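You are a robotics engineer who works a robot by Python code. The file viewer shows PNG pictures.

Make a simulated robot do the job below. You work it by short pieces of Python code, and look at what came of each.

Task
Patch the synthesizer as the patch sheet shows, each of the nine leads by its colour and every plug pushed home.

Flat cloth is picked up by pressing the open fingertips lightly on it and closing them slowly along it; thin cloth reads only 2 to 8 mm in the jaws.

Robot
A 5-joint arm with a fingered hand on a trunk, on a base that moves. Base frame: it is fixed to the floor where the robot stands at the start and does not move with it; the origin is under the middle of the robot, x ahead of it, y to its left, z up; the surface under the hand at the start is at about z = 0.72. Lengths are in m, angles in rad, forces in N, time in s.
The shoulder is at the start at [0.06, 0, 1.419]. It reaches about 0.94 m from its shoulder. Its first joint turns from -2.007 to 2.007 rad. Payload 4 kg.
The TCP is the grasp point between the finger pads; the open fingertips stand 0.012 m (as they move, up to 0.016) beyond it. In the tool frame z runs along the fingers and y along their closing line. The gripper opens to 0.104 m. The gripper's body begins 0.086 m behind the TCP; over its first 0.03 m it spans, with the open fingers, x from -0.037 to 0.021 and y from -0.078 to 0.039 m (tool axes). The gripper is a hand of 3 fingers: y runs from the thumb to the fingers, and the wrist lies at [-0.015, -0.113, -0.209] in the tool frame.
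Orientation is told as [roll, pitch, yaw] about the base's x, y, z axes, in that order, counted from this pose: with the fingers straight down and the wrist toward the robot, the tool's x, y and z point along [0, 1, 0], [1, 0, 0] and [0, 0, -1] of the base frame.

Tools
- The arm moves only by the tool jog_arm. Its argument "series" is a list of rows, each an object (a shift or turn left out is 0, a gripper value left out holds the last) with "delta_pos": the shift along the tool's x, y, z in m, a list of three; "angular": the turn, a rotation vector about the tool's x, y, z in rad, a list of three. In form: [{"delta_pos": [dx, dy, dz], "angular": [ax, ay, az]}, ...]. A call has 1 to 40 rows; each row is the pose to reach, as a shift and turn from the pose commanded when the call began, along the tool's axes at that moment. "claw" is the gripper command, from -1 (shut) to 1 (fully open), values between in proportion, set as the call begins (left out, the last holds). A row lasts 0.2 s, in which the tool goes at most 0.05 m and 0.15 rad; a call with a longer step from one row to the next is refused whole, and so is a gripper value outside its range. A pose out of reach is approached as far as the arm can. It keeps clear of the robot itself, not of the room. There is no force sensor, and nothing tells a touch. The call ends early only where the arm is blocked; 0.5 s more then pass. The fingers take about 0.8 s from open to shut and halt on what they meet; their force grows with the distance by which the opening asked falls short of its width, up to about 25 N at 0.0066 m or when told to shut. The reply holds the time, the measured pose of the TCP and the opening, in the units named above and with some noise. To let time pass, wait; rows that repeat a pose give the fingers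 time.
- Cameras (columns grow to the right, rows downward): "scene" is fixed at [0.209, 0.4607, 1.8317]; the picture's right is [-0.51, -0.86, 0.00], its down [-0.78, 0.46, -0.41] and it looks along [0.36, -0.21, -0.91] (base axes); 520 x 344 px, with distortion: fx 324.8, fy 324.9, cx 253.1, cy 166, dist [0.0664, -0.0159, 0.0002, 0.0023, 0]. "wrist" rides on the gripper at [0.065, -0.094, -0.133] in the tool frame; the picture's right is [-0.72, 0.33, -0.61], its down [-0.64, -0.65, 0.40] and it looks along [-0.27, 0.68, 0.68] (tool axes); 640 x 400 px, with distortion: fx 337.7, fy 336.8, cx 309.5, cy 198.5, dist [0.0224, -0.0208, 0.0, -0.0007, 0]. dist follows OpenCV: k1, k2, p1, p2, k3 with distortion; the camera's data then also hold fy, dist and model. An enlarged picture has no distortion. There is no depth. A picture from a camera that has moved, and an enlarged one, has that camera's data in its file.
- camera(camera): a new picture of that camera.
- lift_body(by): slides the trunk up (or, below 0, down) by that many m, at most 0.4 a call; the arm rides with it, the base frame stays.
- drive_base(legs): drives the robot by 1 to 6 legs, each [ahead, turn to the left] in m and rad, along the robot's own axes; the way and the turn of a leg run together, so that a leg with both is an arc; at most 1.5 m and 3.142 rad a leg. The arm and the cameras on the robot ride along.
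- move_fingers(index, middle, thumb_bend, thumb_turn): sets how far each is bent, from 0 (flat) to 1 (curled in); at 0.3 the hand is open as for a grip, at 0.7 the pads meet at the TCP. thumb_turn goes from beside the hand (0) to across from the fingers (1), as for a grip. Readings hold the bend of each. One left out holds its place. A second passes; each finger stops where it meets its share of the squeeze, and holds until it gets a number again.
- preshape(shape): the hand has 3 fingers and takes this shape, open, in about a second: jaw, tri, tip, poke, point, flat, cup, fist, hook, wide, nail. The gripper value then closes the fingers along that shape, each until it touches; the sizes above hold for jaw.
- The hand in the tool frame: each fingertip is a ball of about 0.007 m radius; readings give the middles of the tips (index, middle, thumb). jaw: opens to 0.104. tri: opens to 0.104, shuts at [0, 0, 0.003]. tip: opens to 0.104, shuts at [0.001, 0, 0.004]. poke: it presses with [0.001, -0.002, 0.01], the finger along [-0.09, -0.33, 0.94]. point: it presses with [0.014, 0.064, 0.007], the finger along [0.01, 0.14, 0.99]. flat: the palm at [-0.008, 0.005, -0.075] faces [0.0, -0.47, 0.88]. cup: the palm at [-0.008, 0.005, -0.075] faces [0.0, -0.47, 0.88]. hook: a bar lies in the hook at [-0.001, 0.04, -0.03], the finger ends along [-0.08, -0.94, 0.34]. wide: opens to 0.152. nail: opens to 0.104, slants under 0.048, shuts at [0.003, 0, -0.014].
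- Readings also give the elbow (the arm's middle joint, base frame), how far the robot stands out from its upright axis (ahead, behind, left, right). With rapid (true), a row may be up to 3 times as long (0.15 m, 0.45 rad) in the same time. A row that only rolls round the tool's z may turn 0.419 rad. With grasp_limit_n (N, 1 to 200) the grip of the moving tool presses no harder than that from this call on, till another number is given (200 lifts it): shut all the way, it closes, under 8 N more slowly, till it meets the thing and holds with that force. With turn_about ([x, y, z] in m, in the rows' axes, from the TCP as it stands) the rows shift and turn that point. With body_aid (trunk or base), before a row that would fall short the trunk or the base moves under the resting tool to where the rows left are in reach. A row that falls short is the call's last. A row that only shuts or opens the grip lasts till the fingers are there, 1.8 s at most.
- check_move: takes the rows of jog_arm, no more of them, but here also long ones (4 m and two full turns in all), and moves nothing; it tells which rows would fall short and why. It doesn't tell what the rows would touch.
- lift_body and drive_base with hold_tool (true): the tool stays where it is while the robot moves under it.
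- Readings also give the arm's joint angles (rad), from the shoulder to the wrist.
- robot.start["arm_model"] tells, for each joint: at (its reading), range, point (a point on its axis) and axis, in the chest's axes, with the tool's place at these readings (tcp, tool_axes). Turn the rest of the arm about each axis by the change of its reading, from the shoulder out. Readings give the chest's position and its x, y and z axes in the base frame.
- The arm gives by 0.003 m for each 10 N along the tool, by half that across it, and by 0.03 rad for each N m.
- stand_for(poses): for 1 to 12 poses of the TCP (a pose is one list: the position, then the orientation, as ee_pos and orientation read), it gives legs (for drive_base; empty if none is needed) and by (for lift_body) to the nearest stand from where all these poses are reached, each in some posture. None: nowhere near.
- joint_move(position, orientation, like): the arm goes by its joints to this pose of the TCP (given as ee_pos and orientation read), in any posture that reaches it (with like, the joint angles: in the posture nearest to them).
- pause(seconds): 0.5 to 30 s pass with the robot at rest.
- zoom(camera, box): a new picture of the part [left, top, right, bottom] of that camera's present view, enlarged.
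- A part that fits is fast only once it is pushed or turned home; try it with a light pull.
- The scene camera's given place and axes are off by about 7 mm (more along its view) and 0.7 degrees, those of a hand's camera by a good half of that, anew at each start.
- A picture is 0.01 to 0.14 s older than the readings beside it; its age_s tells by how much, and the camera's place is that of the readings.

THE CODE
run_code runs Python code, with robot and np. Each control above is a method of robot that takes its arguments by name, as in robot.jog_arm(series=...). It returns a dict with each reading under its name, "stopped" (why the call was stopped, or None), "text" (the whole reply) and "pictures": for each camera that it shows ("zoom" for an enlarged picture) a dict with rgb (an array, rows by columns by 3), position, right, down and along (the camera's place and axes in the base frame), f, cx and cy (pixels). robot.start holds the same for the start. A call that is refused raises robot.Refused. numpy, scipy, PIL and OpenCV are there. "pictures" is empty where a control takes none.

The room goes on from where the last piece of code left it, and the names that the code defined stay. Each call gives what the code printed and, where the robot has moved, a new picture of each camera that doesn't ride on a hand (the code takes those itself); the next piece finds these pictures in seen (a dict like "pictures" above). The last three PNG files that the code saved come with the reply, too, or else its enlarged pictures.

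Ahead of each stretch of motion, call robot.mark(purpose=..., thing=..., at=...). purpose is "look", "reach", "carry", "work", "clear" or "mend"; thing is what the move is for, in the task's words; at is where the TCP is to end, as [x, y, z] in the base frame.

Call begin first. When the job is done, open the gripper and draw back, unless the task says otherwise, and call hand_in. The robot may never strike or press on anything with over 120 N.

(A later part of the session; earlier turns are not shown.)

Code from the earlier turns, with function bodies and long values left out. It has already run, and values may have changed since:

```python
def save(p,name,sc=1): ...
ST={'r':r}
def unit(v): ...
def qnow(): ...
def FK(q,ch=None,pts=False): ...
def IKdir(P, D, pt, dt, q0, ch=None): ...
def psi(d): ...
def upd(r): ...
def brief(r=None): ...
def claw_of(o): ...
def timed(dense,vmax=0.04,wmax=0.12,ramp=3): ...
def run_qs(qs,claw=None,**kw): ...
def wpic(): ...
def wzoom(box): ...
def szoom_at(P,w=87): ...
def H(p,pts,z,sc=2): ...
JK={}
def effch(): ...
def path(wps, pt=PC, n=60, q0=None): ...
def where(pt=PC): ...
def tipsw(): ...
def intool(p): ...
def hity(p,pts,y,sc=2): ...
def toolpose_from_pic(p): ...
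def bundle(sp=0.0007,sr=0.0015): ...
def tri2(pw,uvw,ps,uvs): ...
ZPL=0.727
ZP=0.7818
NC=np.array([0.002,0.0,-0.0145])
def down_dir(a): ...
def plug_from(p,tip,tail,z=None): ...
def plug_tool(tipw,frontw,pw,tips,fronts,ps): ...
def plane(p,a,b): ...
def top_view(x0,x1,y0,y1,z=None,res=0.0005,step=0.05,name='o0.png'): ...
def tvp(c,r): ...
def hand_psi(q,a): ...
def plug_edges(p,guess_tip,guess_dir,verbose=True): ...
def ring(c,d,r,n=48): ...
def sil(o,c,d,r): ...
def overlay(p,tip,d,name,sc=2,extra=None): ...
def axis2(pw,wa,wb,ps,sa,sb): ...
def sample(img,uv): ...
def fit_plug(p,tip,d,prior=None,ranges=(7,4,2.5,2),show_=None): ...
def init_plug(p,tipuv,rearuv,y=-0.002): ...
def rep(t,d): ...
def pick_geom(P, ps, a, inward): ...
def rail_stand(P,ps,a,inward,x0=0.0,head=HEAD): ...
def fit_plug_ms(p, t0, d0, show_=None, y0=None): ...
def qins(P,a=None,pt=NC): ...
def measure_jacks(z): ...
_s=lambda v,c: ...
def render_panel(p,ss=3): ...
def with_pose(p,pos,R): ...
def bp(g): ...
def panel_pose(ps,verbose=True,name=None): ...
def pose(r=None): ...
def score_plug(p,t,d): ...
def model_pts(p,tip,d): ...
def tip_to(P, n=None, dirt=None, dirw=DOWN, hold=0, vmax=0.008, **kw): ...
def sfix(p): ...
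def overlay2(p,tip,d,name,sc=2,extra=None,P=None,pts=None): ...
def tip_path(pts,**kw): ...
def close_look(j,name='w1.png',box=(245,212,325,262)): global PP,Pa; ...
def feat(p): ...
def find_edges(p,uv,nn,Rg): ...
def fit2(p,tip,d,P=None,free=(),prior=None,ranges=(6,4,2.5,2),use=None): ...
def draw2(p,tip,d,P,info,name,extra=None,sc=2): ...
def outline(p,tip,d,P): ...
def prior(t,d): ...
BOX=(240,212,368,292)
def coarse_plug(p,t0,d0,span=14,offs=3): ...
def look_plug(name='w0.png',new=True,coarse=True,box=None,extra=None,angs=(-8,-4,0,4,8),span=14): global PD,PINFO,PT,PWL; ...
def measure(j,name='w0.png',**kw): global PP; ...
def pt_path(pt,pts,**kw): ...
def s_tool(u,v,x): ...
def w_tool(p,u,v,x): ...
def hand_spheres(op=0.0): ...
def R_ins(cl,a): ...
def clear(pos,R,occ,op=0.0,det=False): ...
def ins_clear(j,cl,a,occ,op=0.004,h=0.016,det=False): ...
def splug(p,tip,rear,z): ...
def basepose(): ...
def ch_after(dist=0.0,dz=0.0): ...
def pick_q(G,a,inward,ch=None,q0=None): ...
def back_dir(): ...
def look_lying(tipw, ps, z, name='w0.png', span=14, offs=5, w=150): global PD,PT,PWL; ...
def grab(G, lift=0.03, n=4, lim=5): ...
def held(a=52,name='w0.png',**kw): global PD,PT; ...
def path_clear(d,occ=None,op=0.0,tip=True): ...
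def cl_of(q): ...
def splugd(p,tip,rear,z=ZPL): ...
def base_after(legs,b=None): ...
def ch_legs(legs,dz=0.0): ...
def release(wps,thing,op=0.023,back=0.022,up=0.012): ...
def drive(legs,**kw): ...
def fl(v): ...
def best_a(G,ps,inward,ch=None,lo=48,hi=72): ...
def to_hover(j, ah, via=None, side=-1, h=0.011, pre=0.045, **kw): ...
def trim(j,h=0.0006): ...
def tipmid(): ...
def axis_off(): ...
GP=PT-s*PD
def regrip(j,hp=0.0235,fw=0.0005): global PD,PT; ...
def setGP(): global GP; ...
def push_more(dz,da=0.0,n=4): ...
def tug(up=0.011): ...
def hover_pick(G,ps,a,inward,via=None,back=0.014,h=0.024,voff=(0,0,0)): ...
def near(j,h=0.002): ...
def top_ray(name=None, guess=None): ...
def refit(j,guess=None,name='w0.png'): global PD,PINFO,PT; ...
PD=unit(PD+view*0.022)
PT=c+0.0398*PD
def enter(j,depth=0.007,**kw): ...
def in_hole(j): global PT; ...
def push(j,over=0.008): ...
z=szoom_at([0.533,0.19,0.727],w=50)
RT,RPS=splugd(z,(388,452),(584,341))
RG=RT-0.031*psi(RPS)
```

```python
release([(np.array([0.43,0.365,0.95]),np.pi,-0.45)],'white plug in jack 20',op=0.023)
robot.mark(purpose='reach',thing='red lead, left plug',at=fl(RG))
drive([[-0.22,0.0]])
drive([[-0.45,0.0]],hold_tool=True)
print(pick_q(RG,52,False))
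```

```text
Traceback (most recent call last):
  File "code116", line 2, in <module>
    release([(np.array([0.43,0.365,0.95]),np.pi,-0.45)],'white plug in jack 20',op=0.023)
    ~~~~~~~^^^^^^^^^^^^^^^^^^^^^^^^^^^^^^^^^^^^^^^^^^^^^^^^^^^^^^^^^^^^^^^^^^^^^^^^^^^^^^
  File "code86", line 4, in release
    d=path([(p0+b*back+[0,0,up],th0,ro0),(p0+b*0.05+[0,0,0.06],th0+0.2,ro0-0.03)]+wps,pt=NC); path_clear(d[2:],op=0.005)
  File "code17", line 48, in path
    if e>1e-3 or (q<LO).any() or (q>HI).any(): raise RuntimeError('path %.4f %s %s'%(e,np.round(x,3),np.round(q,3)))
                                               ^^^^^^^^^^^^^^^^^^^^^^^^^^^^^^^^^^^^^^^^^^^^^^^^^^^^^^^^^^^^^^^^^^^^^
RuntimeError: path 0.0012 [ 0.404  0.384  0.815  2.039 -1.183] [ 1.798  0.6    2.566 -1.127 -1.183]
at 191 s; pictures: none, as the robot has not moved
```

```python
def release(wps,thing,op=0.023,back=0.022,up=0.012,dth=0.0,b2=0.05):
    q0=qnow(); th0,ro0=q0[1:4].sum(),q0[4]; p0=where(NC); b=back_dir()
    d=path([(p0+b*back+[0,0,up],th0+dth,ro0+dth*0.6),(p0+b*b2+[0,0,0.06],th0+0.2+2.5*dth,ro0-0.03+1.5*dth)]+wps,pt=NC); path_clear(d[2:],op=0.005)
    robot.mark(purpose='clear',thing=thing,at=[float(v) for v in FK(d[-1],effch())[0]])
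    return run_qs(np.vstack([q0,q0,timed(d)]),claw=claw_of(op),grasp_limit_n=5)
release([(np.array([0.42,0.37,0.95]),np.pi,-0.45)],'white plug in jack 20',op=0.023,back=0.018,dth=0.1,b2=0.035)
robot.mark(purpose='reach',thing='red lead, left plug',at=fl(RG))
drive([[-0.22,0.0]])
drive([[-0.45,0.0]],hold_tool=True)
print(pick_q(RG,52,False))
```

```text
least clearance (np.float64(0.0043), 20, 0) lowest tip -0.0015
t 195.4 stopped None pos [0.4128, 0.3676, 0.9387] ori [-0.002, 0.642, 0.206] open 0.0234 q [ 1.868  0.405  1.726  1.009 -0.45 ] tips [0.0017, 0.0191, -0.0125] [0.0032, -0.0193, -0.0154] base [-0.0234, 0.4154, 1.621] cz 1.0343
t 197.1 stopped None pos [0.4234, 0.1463, 0.9393] ori [-0.003, 0.641, 0.196] open 0.0234 q [ 1.868  0.403  1.728  1.007 -0.452] tips [0.0017, 0.0191, -0.0125] [0.0032, -0.0193, -0.0154] base [-0.0073, 0.1992, 1.612] cz 1.0331
t 206.6 stopped None pos [0.4219, 0.14, 0.9392] ori [0.002, 0.643, 0.204] open 0.0234 q [0.99  0.6   1.414 1.127 0.426] tips [0.0017, 0.0191, -0.0125] [0.0032, -0.0193, -0.0154] base [0.011, -0.2531, 1.618] cz 1.034
(array([ 1.03391986,  1.00713708,  1.74333047, -0.49637787,  0.91393113]), np.float64(3.680389326632394e-13), np.float64(84.27969252802349))
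at 207 s; pictures: scene
```

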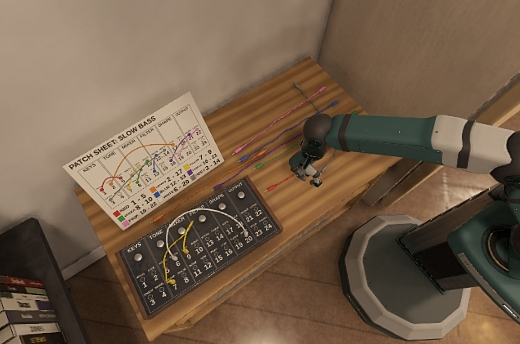

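```python
hover_pick(RG,RPS,52,False)
T2,P2,c,dd=look_lying(RT,RPS,ZPL); print(RT,T2)
```

```text
least clearance (np.float64(0.0666), 'panel', 59) lowest tip -0.0311
hand psi 83.2
t 209.3 stopped None pos [0.5311, 0.1794, 0.7404] ori [0.66, -0.001, -0.117] open 0.0234 q [ 1.052  0.929  1.81  -0.489  0.911] tips [0.0017, 0.0191, -0.0125] [0.0032, -0.0193, -0.0154] base [0.011, -0.2529, 1.618] cz 1.034
tip [ 0.0225 -0.0047  0.0336] a 49.8 yaw -5.3 tau -16.1 rb 5.88 [40, 19, 18, 0, 0, 7, 1, 3] alts [(64, -15.9, -0.1), (64, -16.0, -0.1), (64, -16.0, -0.1), (64, -16.1, -0.1), (53, -23.9, 1.8)]
free fit: centre [0.5302 0.1911 0.7288] psi 88.5 pitch -2.4 | on plane [0.5313 0.1914 0.727 ] psi 90.0
[0.5312437  0.21911893 0.727     ] [0.53130859 0.21844445 0.727     ]
at 209 s; pictures: scene, w0.png
```

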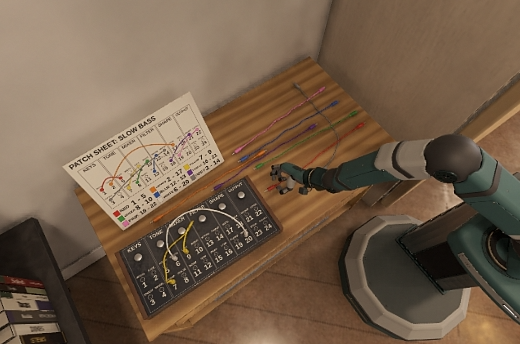

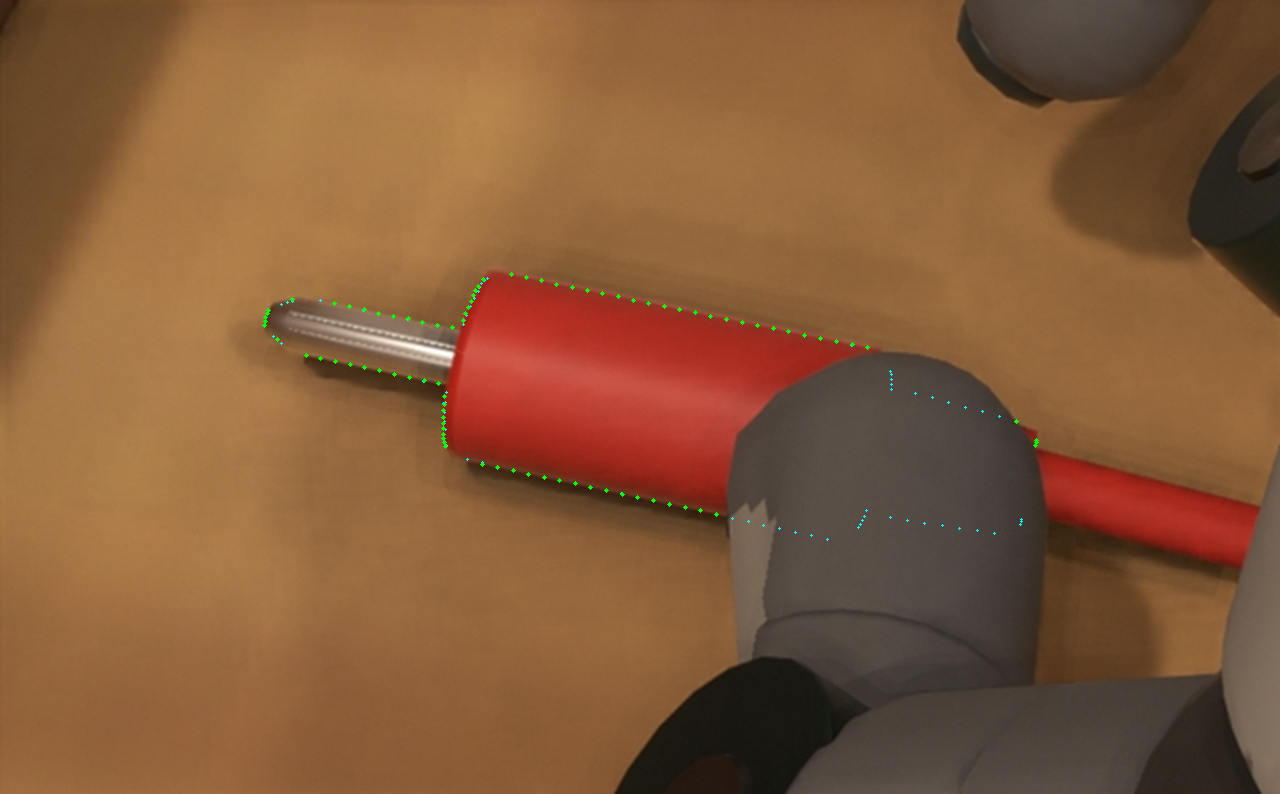

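```python
G=T2-0.0312*psi(P2); G[2]=0.7270
grab(G,lift=0.025)
held(a=54); print(axis_off())
```

```text
t 210.6 stopped None pos [0.5331, 0.197, 0.7151] ori [0.662, 0.0, -0.098] open 0.0227 q [ 1.031  1.009  1.735 -0.492  0.915] tips [0.002, 0.0176, -0.0139] [0.0032, -0.0193, -0.0154] base [0.011, -0.2529, 1.618] cz 1.0341
down at [0.5324 0.1897 0.7278]
t 211.3 stopped None pos [0.5333, 0.1968, 0.7148] ori [0.662, 0.0, -0.098] open 0.0116 q [ 1.031  1.011  1.733 -0.492  0.913] tips [0.0041, 0.0103, -0.0137] [0.0027, -0.0137, -0.015] base [0.011, -0.2529, 1.618] cz 1.034
t 212.7 stopped None pos [0.5334, 0.1972, 0.7372] ori [0.661, 0.003, -0.099] open 0.0073 q [ 1.031  0.953  1.761 -0.461  0.915] tips [0.0033, 0.0101, -0.013] [0.0028, -0.0132, -0.0151] base [0.011, -0.2529, 1.618] cz 1.034
tip [ 0.0288 -0.0034 -0.0019] a 63.4 yaw -4.6 tau -1.1 rb 5.87 [31, 18, 20, 0, 8, 4, 8, 0] alts [(64, -1.0, -0.2), (63, -1.0, -0.2), (43, -11.8, 6.6), (42, -11.7, 6.6), (41, -11.5, 6.6)]
pinch to tip 29.6 mm, axis off the pinch [ 0.4  1.  -0.6]
(np.float64(0.028476087990984073), array([ 0.00032329,  0.00045218, -0.00056504]))
at 213 s; pictures: scene, w0.png
```

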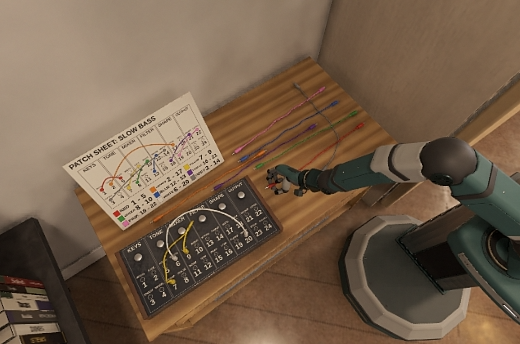

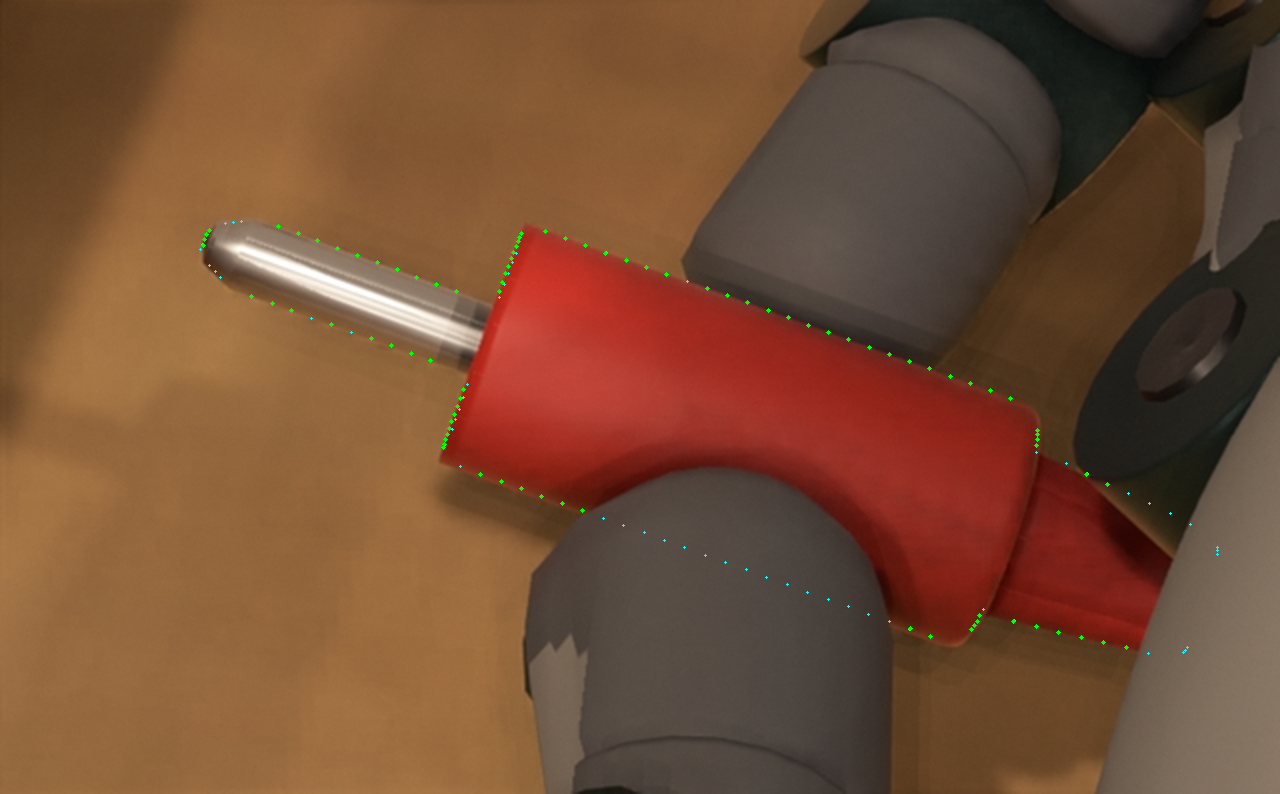

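```python
def tail_q(P,tail,ch=None,q0=None):
    q,e=IKdir(np.array(P,float),-unit(tail),NC,PD,np.array([1.3,0.4,1.6,0.6,-0.5]) if q0 is None else q0,ch or effch()); return q,e
def show_path(d,k=10,ch=None):
    for q in list(d[::k])+[d[-1]]: p,R=FK(q,ch or effch()); print(np.round(p+R@NC,3),'tail',np.round(-R@PD,2),np.round(q,2),'th %.2f'%q[1:4].sum())
p0=where(NC); q0=qnow()
d=path([(p0+[-0.01,0.0,0.07],q0[1:4].sum()+0.15,q0[4]-0.08),(np.array([0.48,0.215,0.93]),2.85,0.45),(np.array([0.445,0.255,0.995]),np.pi,0.1)],pt=NC); show_path(d)
legs=[[0.585,0.0]]; pe,Re=FK(d[-1],effch()); ch=ch_legs(legs); qe=IKdir(pe,Re[:,0],np.zeros(3),np.array([1.,0,0]),d[-1],ch); print(base_after(legs),qe)
for P,t in [([0.42,0.265,1.13],[0.6,-0.55,0.55]),([0.33,0.29,1.18],[0.75,-0.2,0.62]),([0.33,0.42,1.18],[0.75,0.1,0.65])]:
    q,e=tail_q(P,t,ch,qe[0]); print(np.round(q,2),round(q[1:4].sum(),2),e)
```

```text
[0.533 0.19  0.75 ] tail [-0.02 -0.98 -0.2 ] [ 1.03  0.95  1.76 -0.46  0.92] th 2.25
[0.525 0.19  0.807] tail [ 0.02 -1.   -0.09] [ 1.02  0.79  1.77 -0.19  0.86] th 2.37
[0.513 0.193 0.854] tail [ 0.11 -0.99  0.04] [1.01 0.68 1.71 0.13 0.75] th 2.52
[0.496 0.203 0.895] tail [ 0.28 -0.94  0.18] [0.98 0.65 1.55 0.49 0.6 ] th 2.69
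[0.479 0.216 0.933] tail [ 0.47 -0.84  0.27] [0.94 0.69 1.33 0.84 0.44] th 2.86
[0.461 0.234 0.967] tail [ 0.66 -0.68  0.32] [0.9  0.78 1.06 1.17 0.27] th 3.01
[0.445 0.255 0.995] tail [ 0.81 -0.49  0.31] [0.85 0.94 0.69 1.51 0.1 ] th 3.14
[-0.0166039   0.33144838  1.618     ] (array([ 1.87334072,  0.42391083,  1.56580045,  1.15187096, -0.92615774]), np.float64(1.6502688104935714e-10))
[ 1.88  0.07  1.66  1.1  -0.8 ] 2.83 1.000310945187266e-12
[ 1.84 -0.25  1.86  1.17 -1.18] 2.78 6.67549349131491e-12
[ 1.47 -0.31  1.91  1.14 -1.2 ] 2.74 7.534504964379352e-09
at 213 s; pictures: none, as the robot has not moved
```

```python
d=path([(p0+[-0.01,0.0,0.07],q0[1:4].sum()+0.15,q0[4]-0.05),(np.array([0.48,0.215,0.93]),2.85,0.6),(np.array([0.44,0.258,0.99]),np.pi,0.35)],pt=NC)
pe,Re=FK(d[-1],effch()); qe=IKdir(pe,Re[:,0],np.zeros(3),np.array([1.,0,0]),d[-1],ch); print(qe)
robot.mark(purpose='carry',thing='red plug to jack 1',at=fl(JK[1]+[0.012,0,0.03]))
run_qs(timed(d),grasp_limit_n=14)
drive([[0.575,0.0]],hold_tool=True)
s1=robot.camera(camera='scene')['pictures']['scene']; save(s1,'s1.png',2)
```

```text
(array([ 1.88516126,  0.41794472,  1.58961364,  1.134035  , -0.688202  ]), np.float64(7.279825076089708e-09))
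t 215.8 stopped None pos [0.4312, 0.253, 0.9795] ori [0.0, 0.645, 0.424] open 0.0058 q [0.845 0.895 0.784 1.463 0.349] tips [0.0039, 0.0097, -0.0133] [0.0028, -0.0132, -0.0151] base [0.011, -0.2529, 1.618] cz 1.0348
t 227.6 stopped None pos [0.428, 0.2446, 0.9797] ori [-0.002, 0.642, 0.438] open 0.0058 q [ 1.866  0.401  1.606  1.131 -0.672] tips [0.0039, 0.0097, -0.0133] [0.0028, -0.0132, -0.0151] base [-0.0194, 0.3056, 1.632] cz 1.0329
at 228 s; pictures: scene, s1.png
```

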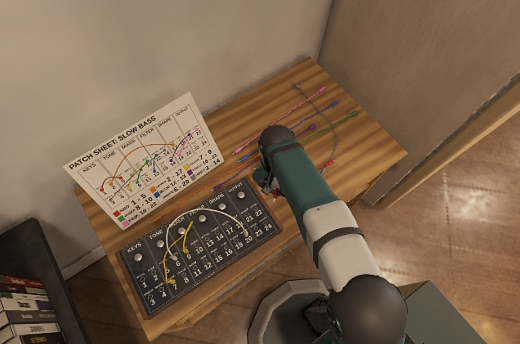

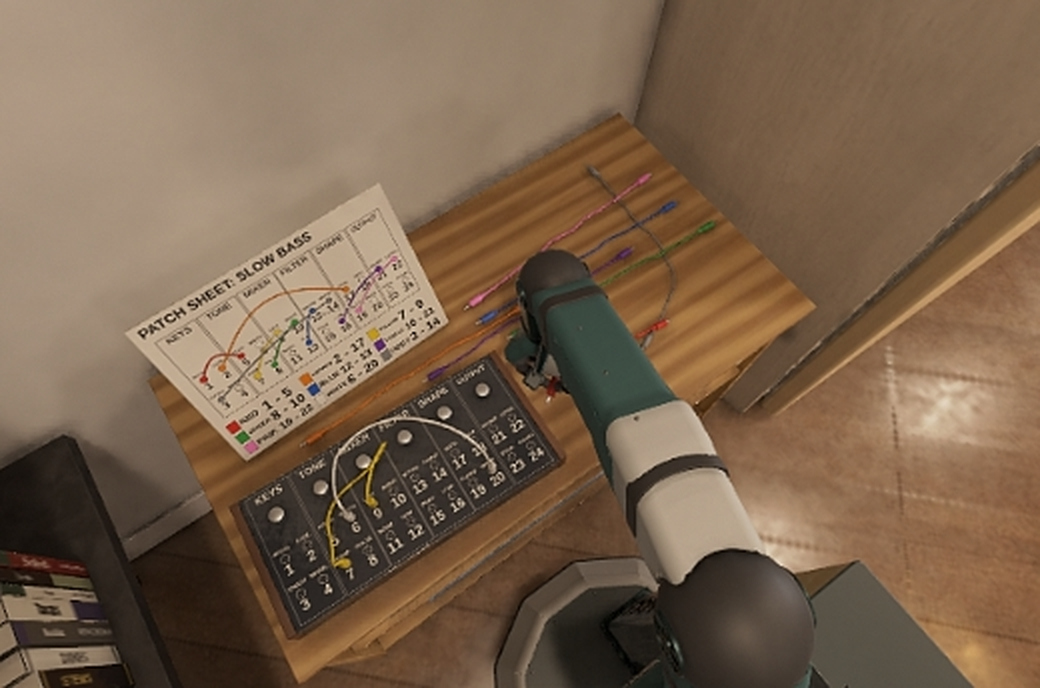

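```python
upd(robot.lift_body(by=0.15)); brief()
w=wpic(); save(w,'w1.png',2)
held(a=70,span=20); print(axis_off())
```

```text
t 231.6 stopped None pos [0.4286, 0.2463, 1.1292] ori [-0.002, 0.642, 0.438] open 0.0056 q [ 1.866  0.401  1.606  1.134 -0.672] tips [0.0038, 0.0084, -0.0126] [0.0028, -0.0132, -0.0151] base [-0.0194, 0.3055, 1.632] cz 1.1821
tip [ 0.0326 -0.0055 -0.0113] a 82.9 yaw -6.2 tau 15.9 rb 5.88 [32, 20, 19, 10, 6, 5, 14, 6] alts [(62, 16.0, -0.0), (61, 16.0, -0.0), (53, 12.8, -0.6), (48, -11.5, 12.9), (48, -11.2, 13.3)]
pinch to tip 31.0 mm, axis off the pinch [ 0.1 -0.2 -0.6]
(np.float64(0.029555098176406294), array([ 1.37200082e-04,  3.56198828e-05, -1.06519584e-03]))
at 233 s; pictures: scene, w1.png, w0.png
```

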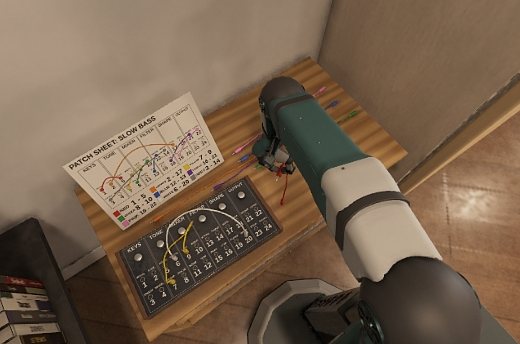

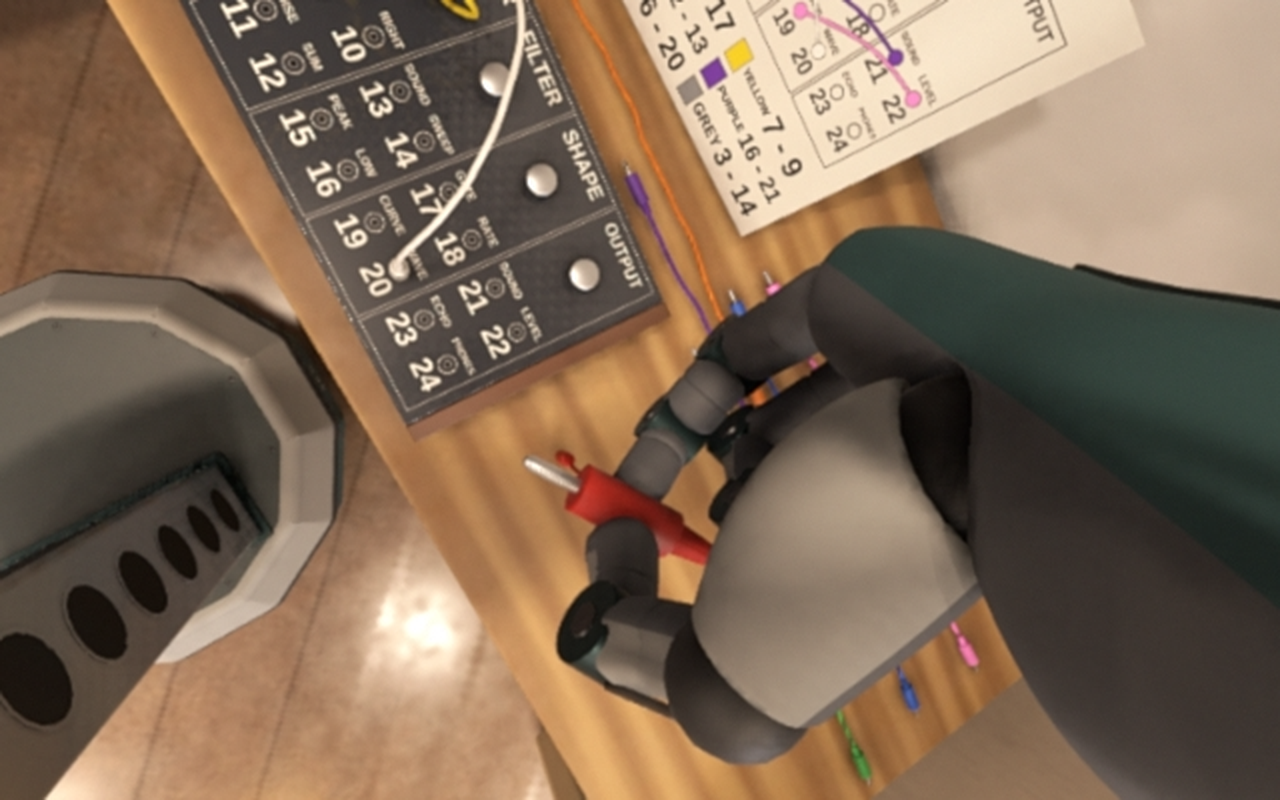

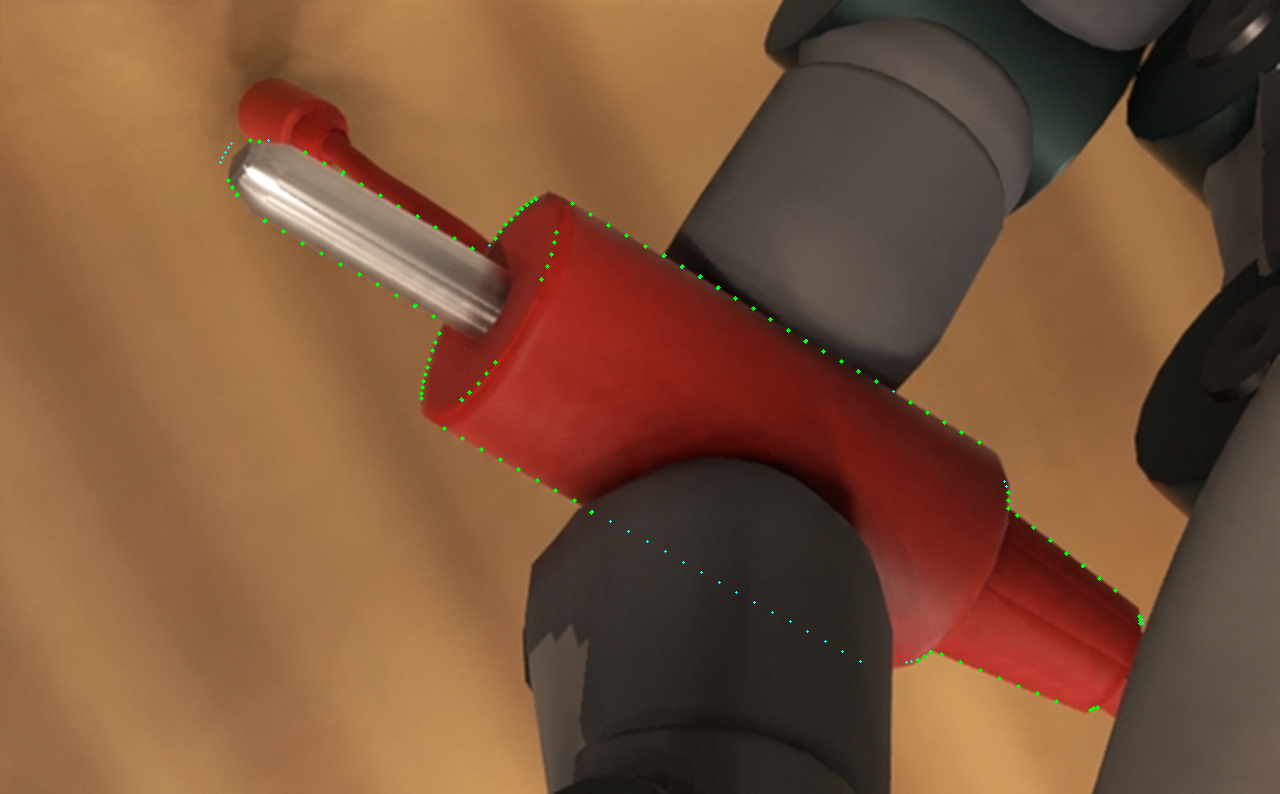

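```python
R=pose()[1]; tail=-R@PD; print(where(NC),tail); q=qnow(); wps=[]
for P in ([0.415,0.265,1.205],[0.35,0.33,1.225],[0.34,0.42,1.225],[0.37,0.47,1.222]):
    q,e=tail_q(P,tail,None,q); wps.append(q); print(np.round(q,2),e)
d=path(wps,pt=NC); qs=timed(d,vmax=0.022,ramp=6); print(len(qs))
run_qs(qs)
s1=szoom_at([0.41,0.42,0.82],w=100); w=wpic(); save(s1,'s1.png',2); save(w,'w1.png',2)
```

```text
[0.43560022 0.25181897 1.14080982] [ 0.5642552  -0.82480927  0.03613499]
[ 1.85  0.29  1.58  1.27 -0.66] 3.731265199591327e-09
[ 1.73  0.06  1.81  1.27 -0.53] 2.2466827009903767e-11
[ 1.5   0.03  1.84  1.26 -0.31] 8.37708374890056e-12
[ 1.4   0.15  1.72  1.28 -0.2 ] 4.94460097866245e-10
20
t 241.8 stopped None pos [0.3639, 0.4643, 1.2118] ori [0.002, 0.645, 0.442] open 0.0058 q [ 1.398  0.15   1.714  1.276 -0.206] tips [0.0038, 0.0084, -0.0126] [0.0045, -0.0134, -0.0149] base [-0.0194, 0.3055, 1.632] cz 1.1821
at 243 s; pictures: scene, s1.png, w1.png
```

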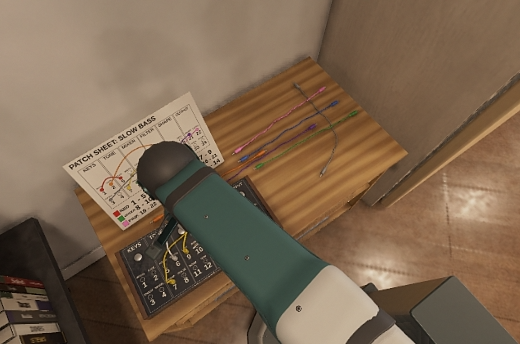

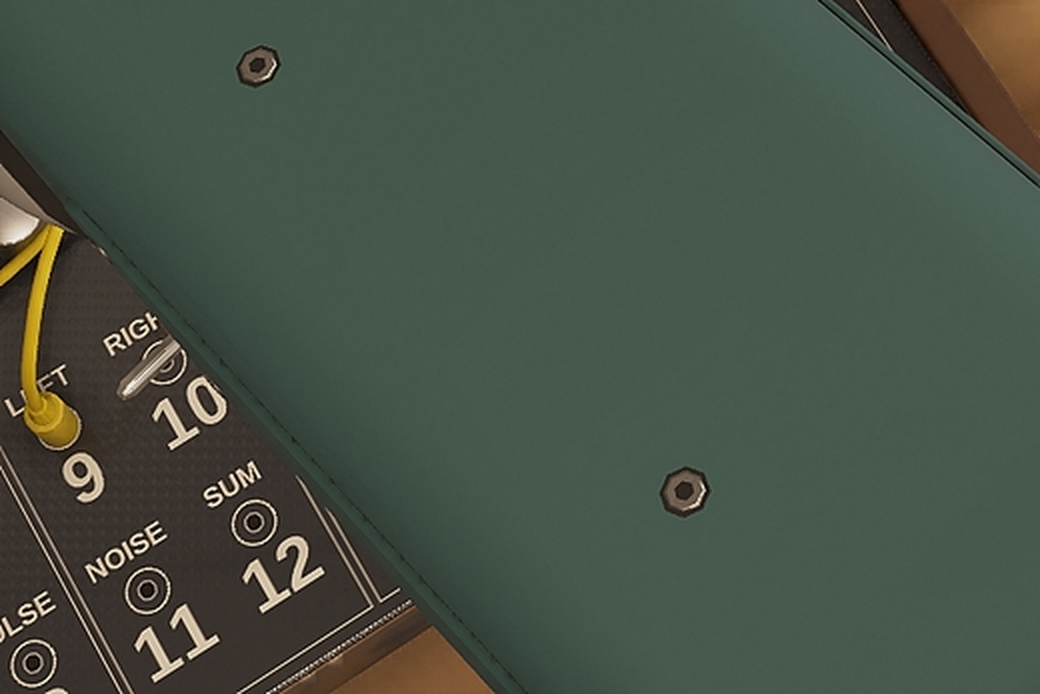

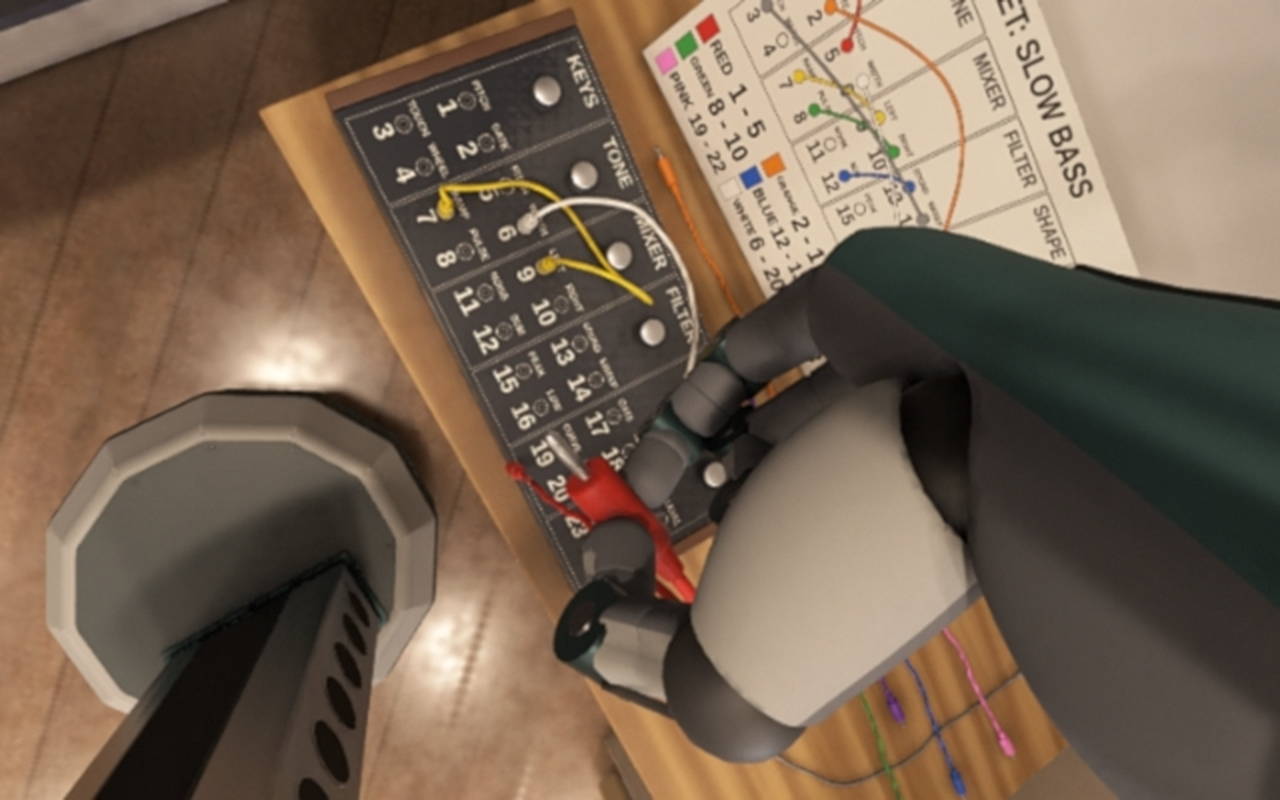

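```python
held(a=105,span=25,box=(235,200,375,288)); print(axis_off())
w2=wzoom([225,205,305,255]); save(w2,'w1.png',2)
```

```text
tip [ 0.0335 -0.0051 -0.0211] a 102.3 yaw -1.8 tau 31.1 rb 5.81 [22, 15, 16, 10, 4, 5, 7, 3] alts [(45, 31.0, -0.3), (45, 31.0, -0.4), (38, 27.0, 1.5), (38, 48.2, -17.0), (37, 27.0, 1.7)]
pinch to tip 32.3 mm, axis off the pinch [-0.  -2.1  0.2]
(np.float64(0.030295074016440004), array([-0.00025824, -0.00162296, -0.00094093]))
at 248 s; pictures: w0.png, w1.png
```

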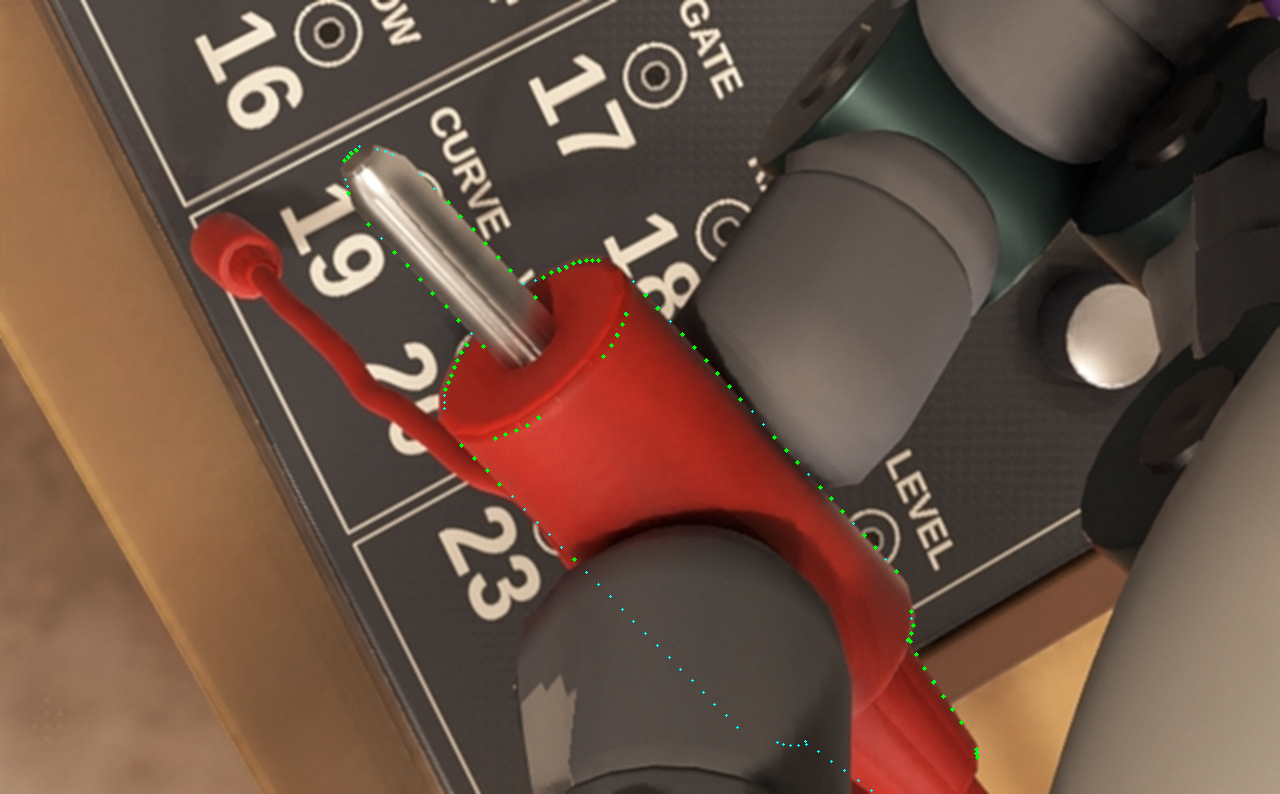

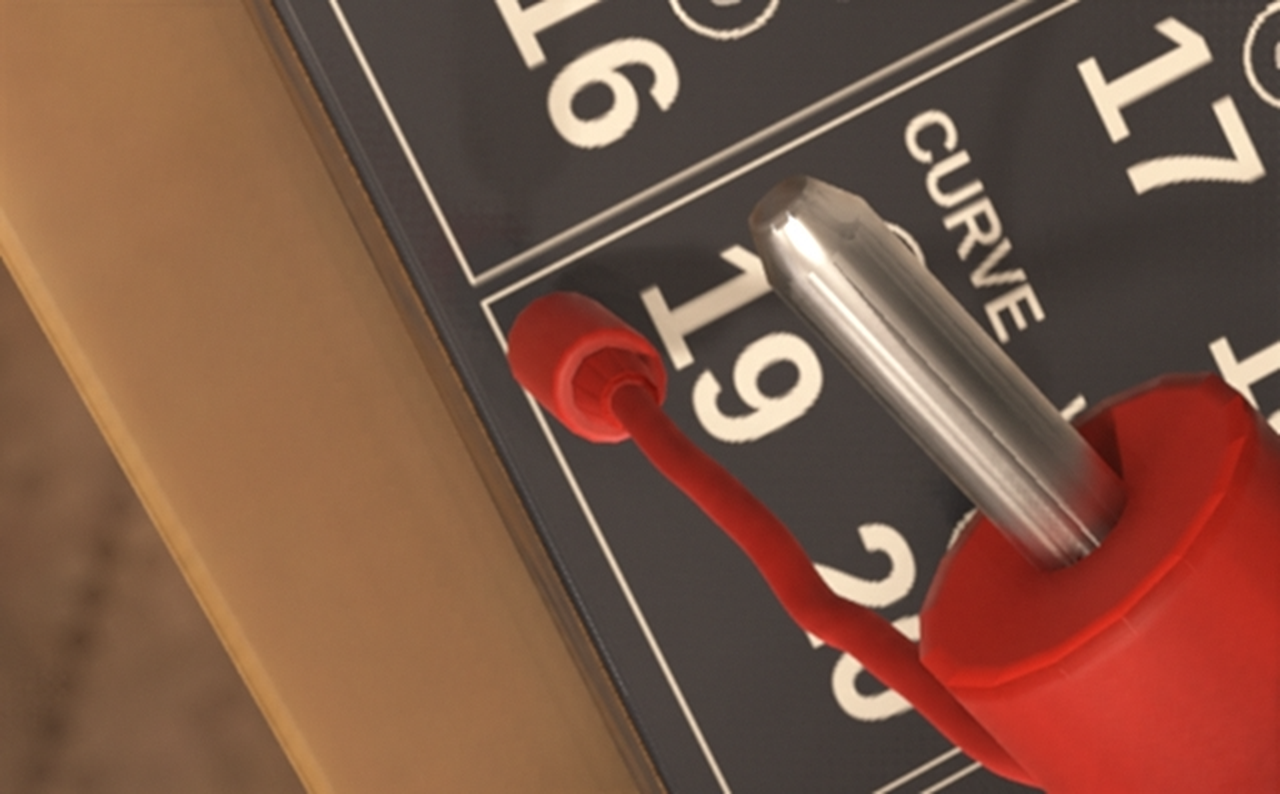

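```python
q0=qnow(); print(where(NC),q0)
wps=[(np.array([0.392,0.475,1.226]),np.pi,-0.25),(np.array([0.398,0.49,1.19]),3.08,-0.35),(np.array([0.412,0.54,1.115]),2.85,-0.6),(np.array([0.43,0.61,1.01]),2.5,-0.92)]
d=path(wps,pt=NC); show_path(d)
run_qs(timed(d,vmax=0.022,ramp=3))
s1=szoom_at([0.45,0.53,0.82],w=140); w=wpic(); save(s1,'s1.png',2); save(w,'w1.png',2)
```

```text
[0.37093869 0.46981144 1.22339012] [ 1.398  0.15   1.714  1.276 -0.206]
[0.371 0.47  1.223] tail [ 0.32 -0.93 -0.19] [ 1.4   0.15  1.71  1.28 -0.21] th 3.14
[0.397 0.486 1.2  ] tail [ 0.46 -0.87 -0.18] [ 1.37  0.23  1.68  1.19 -0.32] th 3.10
[0.404 0.509 1.158] tail [ 0.63 -0.76 -0.14] [ 1.31  0.23  1.79  0.97 -0.45] th 2.99
[0.411 0.536 1.121] tail [ 0.77 -0.63 -0.06] [ 1.26  0.25  1.89  0.73 -0.58] th 2.87
[0.418 0.561 1.083] tail [ 0.87 -0.5   0.04] [ 1.2   0.28  1.98  0.48 -0.7 ] th 2.75
[0.424 0.587 1.045] tail [ 0.92 -0.36  0.16] [ 1.16  0.34  2.06  0.21 -0.82] th 2.62
[0.43 0.61 1.01] tail [ 0.93 -0.25  0.27] [ 1.12  0.43  2.11 -0.04 -0.92] th 2.50
t 251.0 stopped None pos [0.4374, 0.6039, 0.9974] ori [-0.506, 0.193, 1.22] open 0.0054 q [ 1.117  0.426  2.11  -0.037 -0.918] tips [0.0031, 0.0091, -0.0132] [0.0027, -0.0122, -0.0144] base [-0.0194, 0.3055, 1.632] cz 1.1822
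at 252 s; pictures: scene, s1.png, w1.png
```

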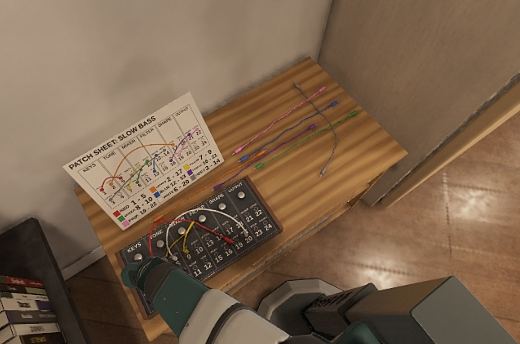

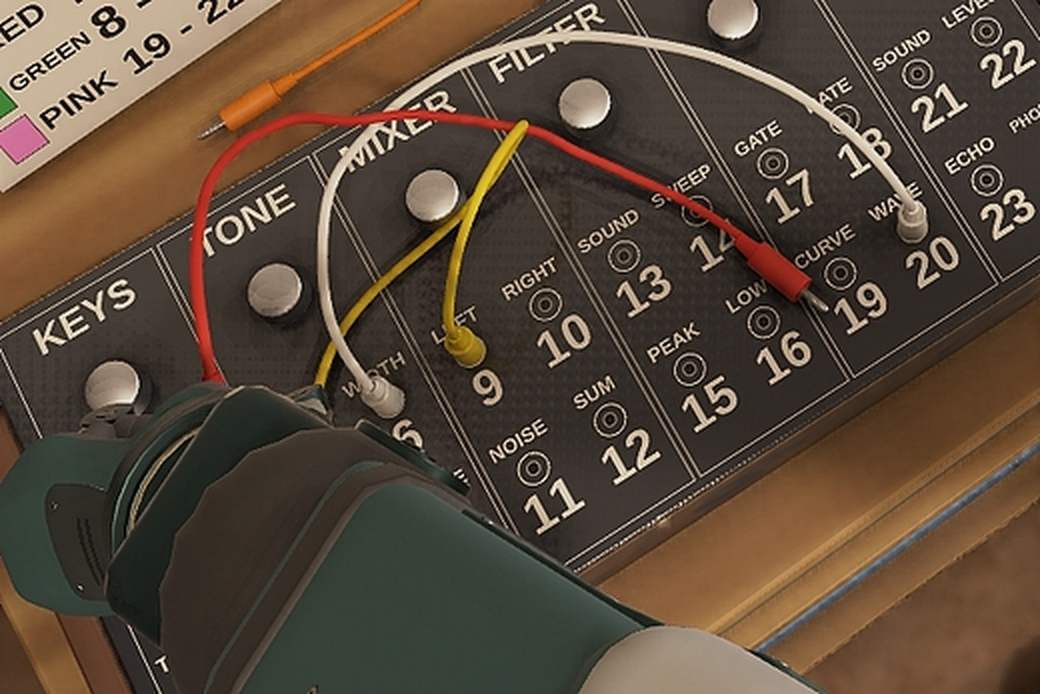

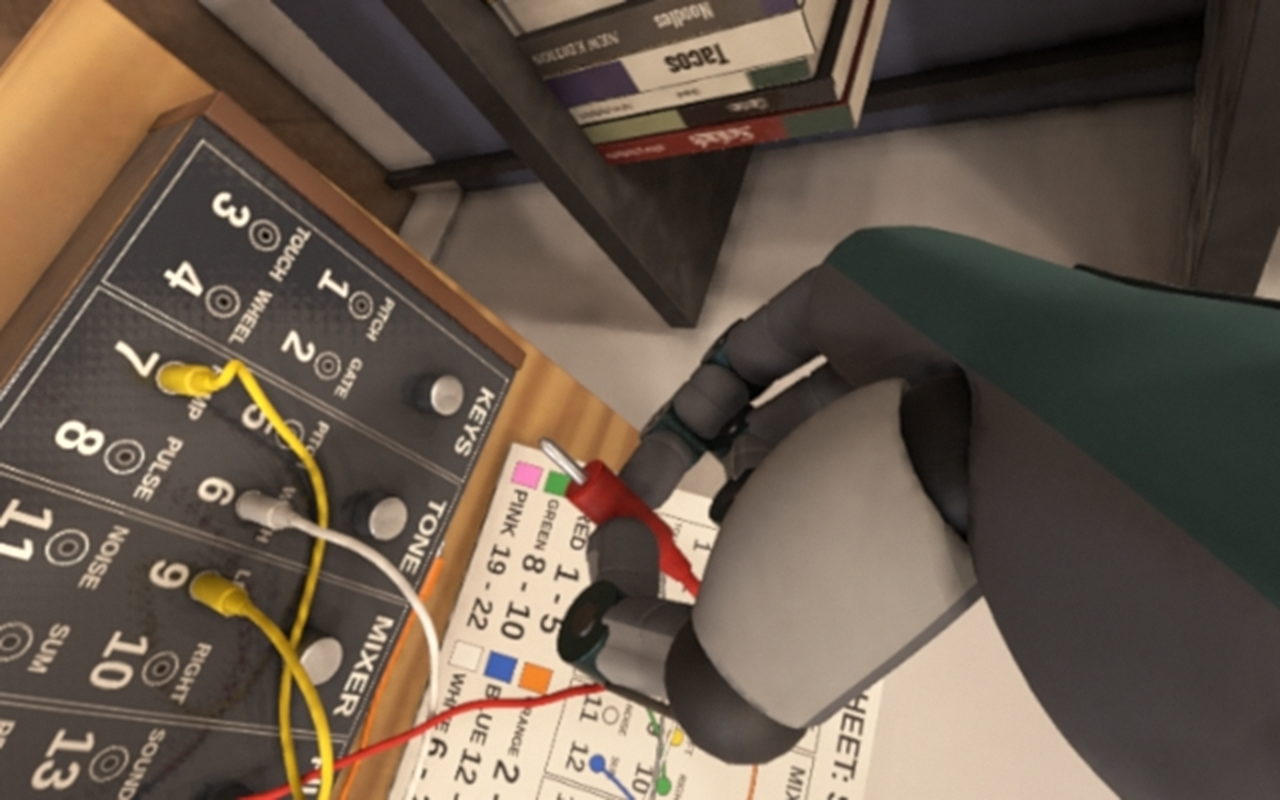

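```python
wps=[(np.array([0.405,0.67,1.015]),2.4,-1.02),(np.array([0.395,0.72,1.0]),2.3,-1.1)]
d=path(wps,pt=NC); run_qs(timed(d,vmax=0.025,ramp=2))
s1=szoom_at([0.45,0.53,0.82],w=140); save(s1,'s1.png',2)
```

```text
t 253.4 stopped None pos [0.4048, 0.7183, 0.9923] ori [-0.731, 0.135, 1.538] open 0.0054 q [ 0.897  0.501  2.131 -0.328 -1.1  ] tips [0.0031, 0.0081, -0.013] [0.0027, -0.0122, -0.0144] base [-0.0194, 0.3055, 1.632] cz 1.1822
at 253 s; pictures: scene, s1.png
```

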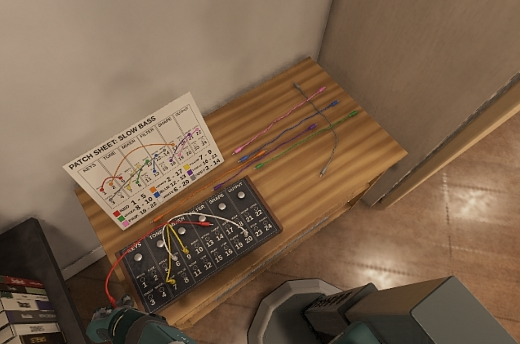

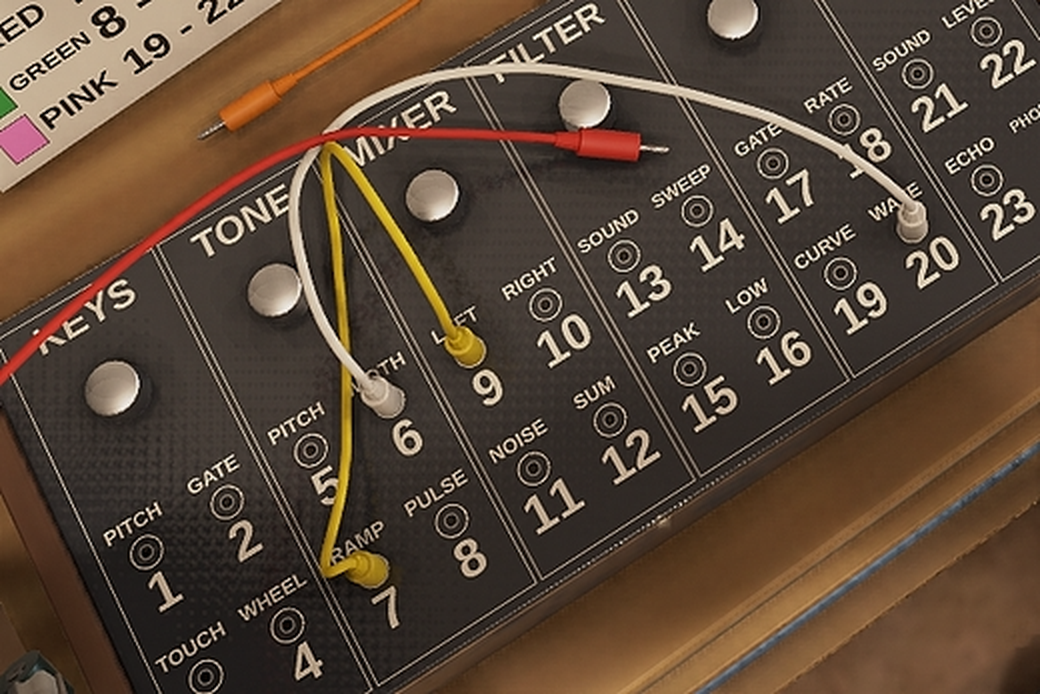

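```python
robot.mark(purpose='mend',thing='red lead: lay its free plug where it can be pinched',at=[0.37,0.43,1.22])
wps=[(np.array([0.40,0.62,1.13]),2.5,-1.05),(np.array([0.40,0.52,1.225]),2.7,-1.05),(np.array([0.375,0.45,1.245]),2.75,-1.1),(np.array([0.36,0.425,1.235]),2.75,-1.15)]
d=path(wps,pt=NC); show_path(d)
run_qs(timed(d,vmax=0.022,ramp=6),grasp_limit_n=18)
s1=szoom_at([0.43,0.47,0.82],w=140); save(s1,'s1.png',2); w=wpic(); save(w,'w1.png',2)
```

```text
[0.394 0.72  1.002] tail [0.87 0.07 0.49] [ 0.9   0.5   2.13 -0.33 -1.1 ] th 2.30
[0.398 0.679 1.059] tail [0.91 0.01 0.42] [ 0.96  0.32  2.15 -0.08 -1.07] th 2.38
[0.4   0.636 1.112] tail [ 0.94 -0.05  0.35] [ 1.03  0.17  2.12  0.18 -1.05] th 2.47
[0.4   0.589 1.165] tail [ 0.96 -0.11  0.27] [ 1.11  0.07  2.05  0.45 -1.05] th 2.57
[0.4   0.539 1.214] tail [ 0.96 -0.19  0.19] [ 1.21  0.01  1.94  0.72 -1.05] th 2.67
[0.388 0.479 1.24 ] tail [ 0.95 -0.28  0.14] [ 1.32 -0.06  1.93  0.87 -1.07] th 2.74
[0.36  0.425 1.235] tail [ 0.94 -0.31  0.15] [ 1.43 -0.17  2.05  0.87 -1.15] th 2.75
t 258.8 stopped None pos [0.3638, 0.4159, 1.2211] ori [-0.395, 0.446, 1.143] open 0.0053 q [ 1.431 -0.175  2.058  0.866 -1.15 ] tips [0.0045, 0.0079, -0.0141] [0.0027, -0.0122, -0.0144] base [-0.0194, 0.3055, 1.632] cz 1.1821
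at 260 s; pictures: scene, s1.png, w1.png
```

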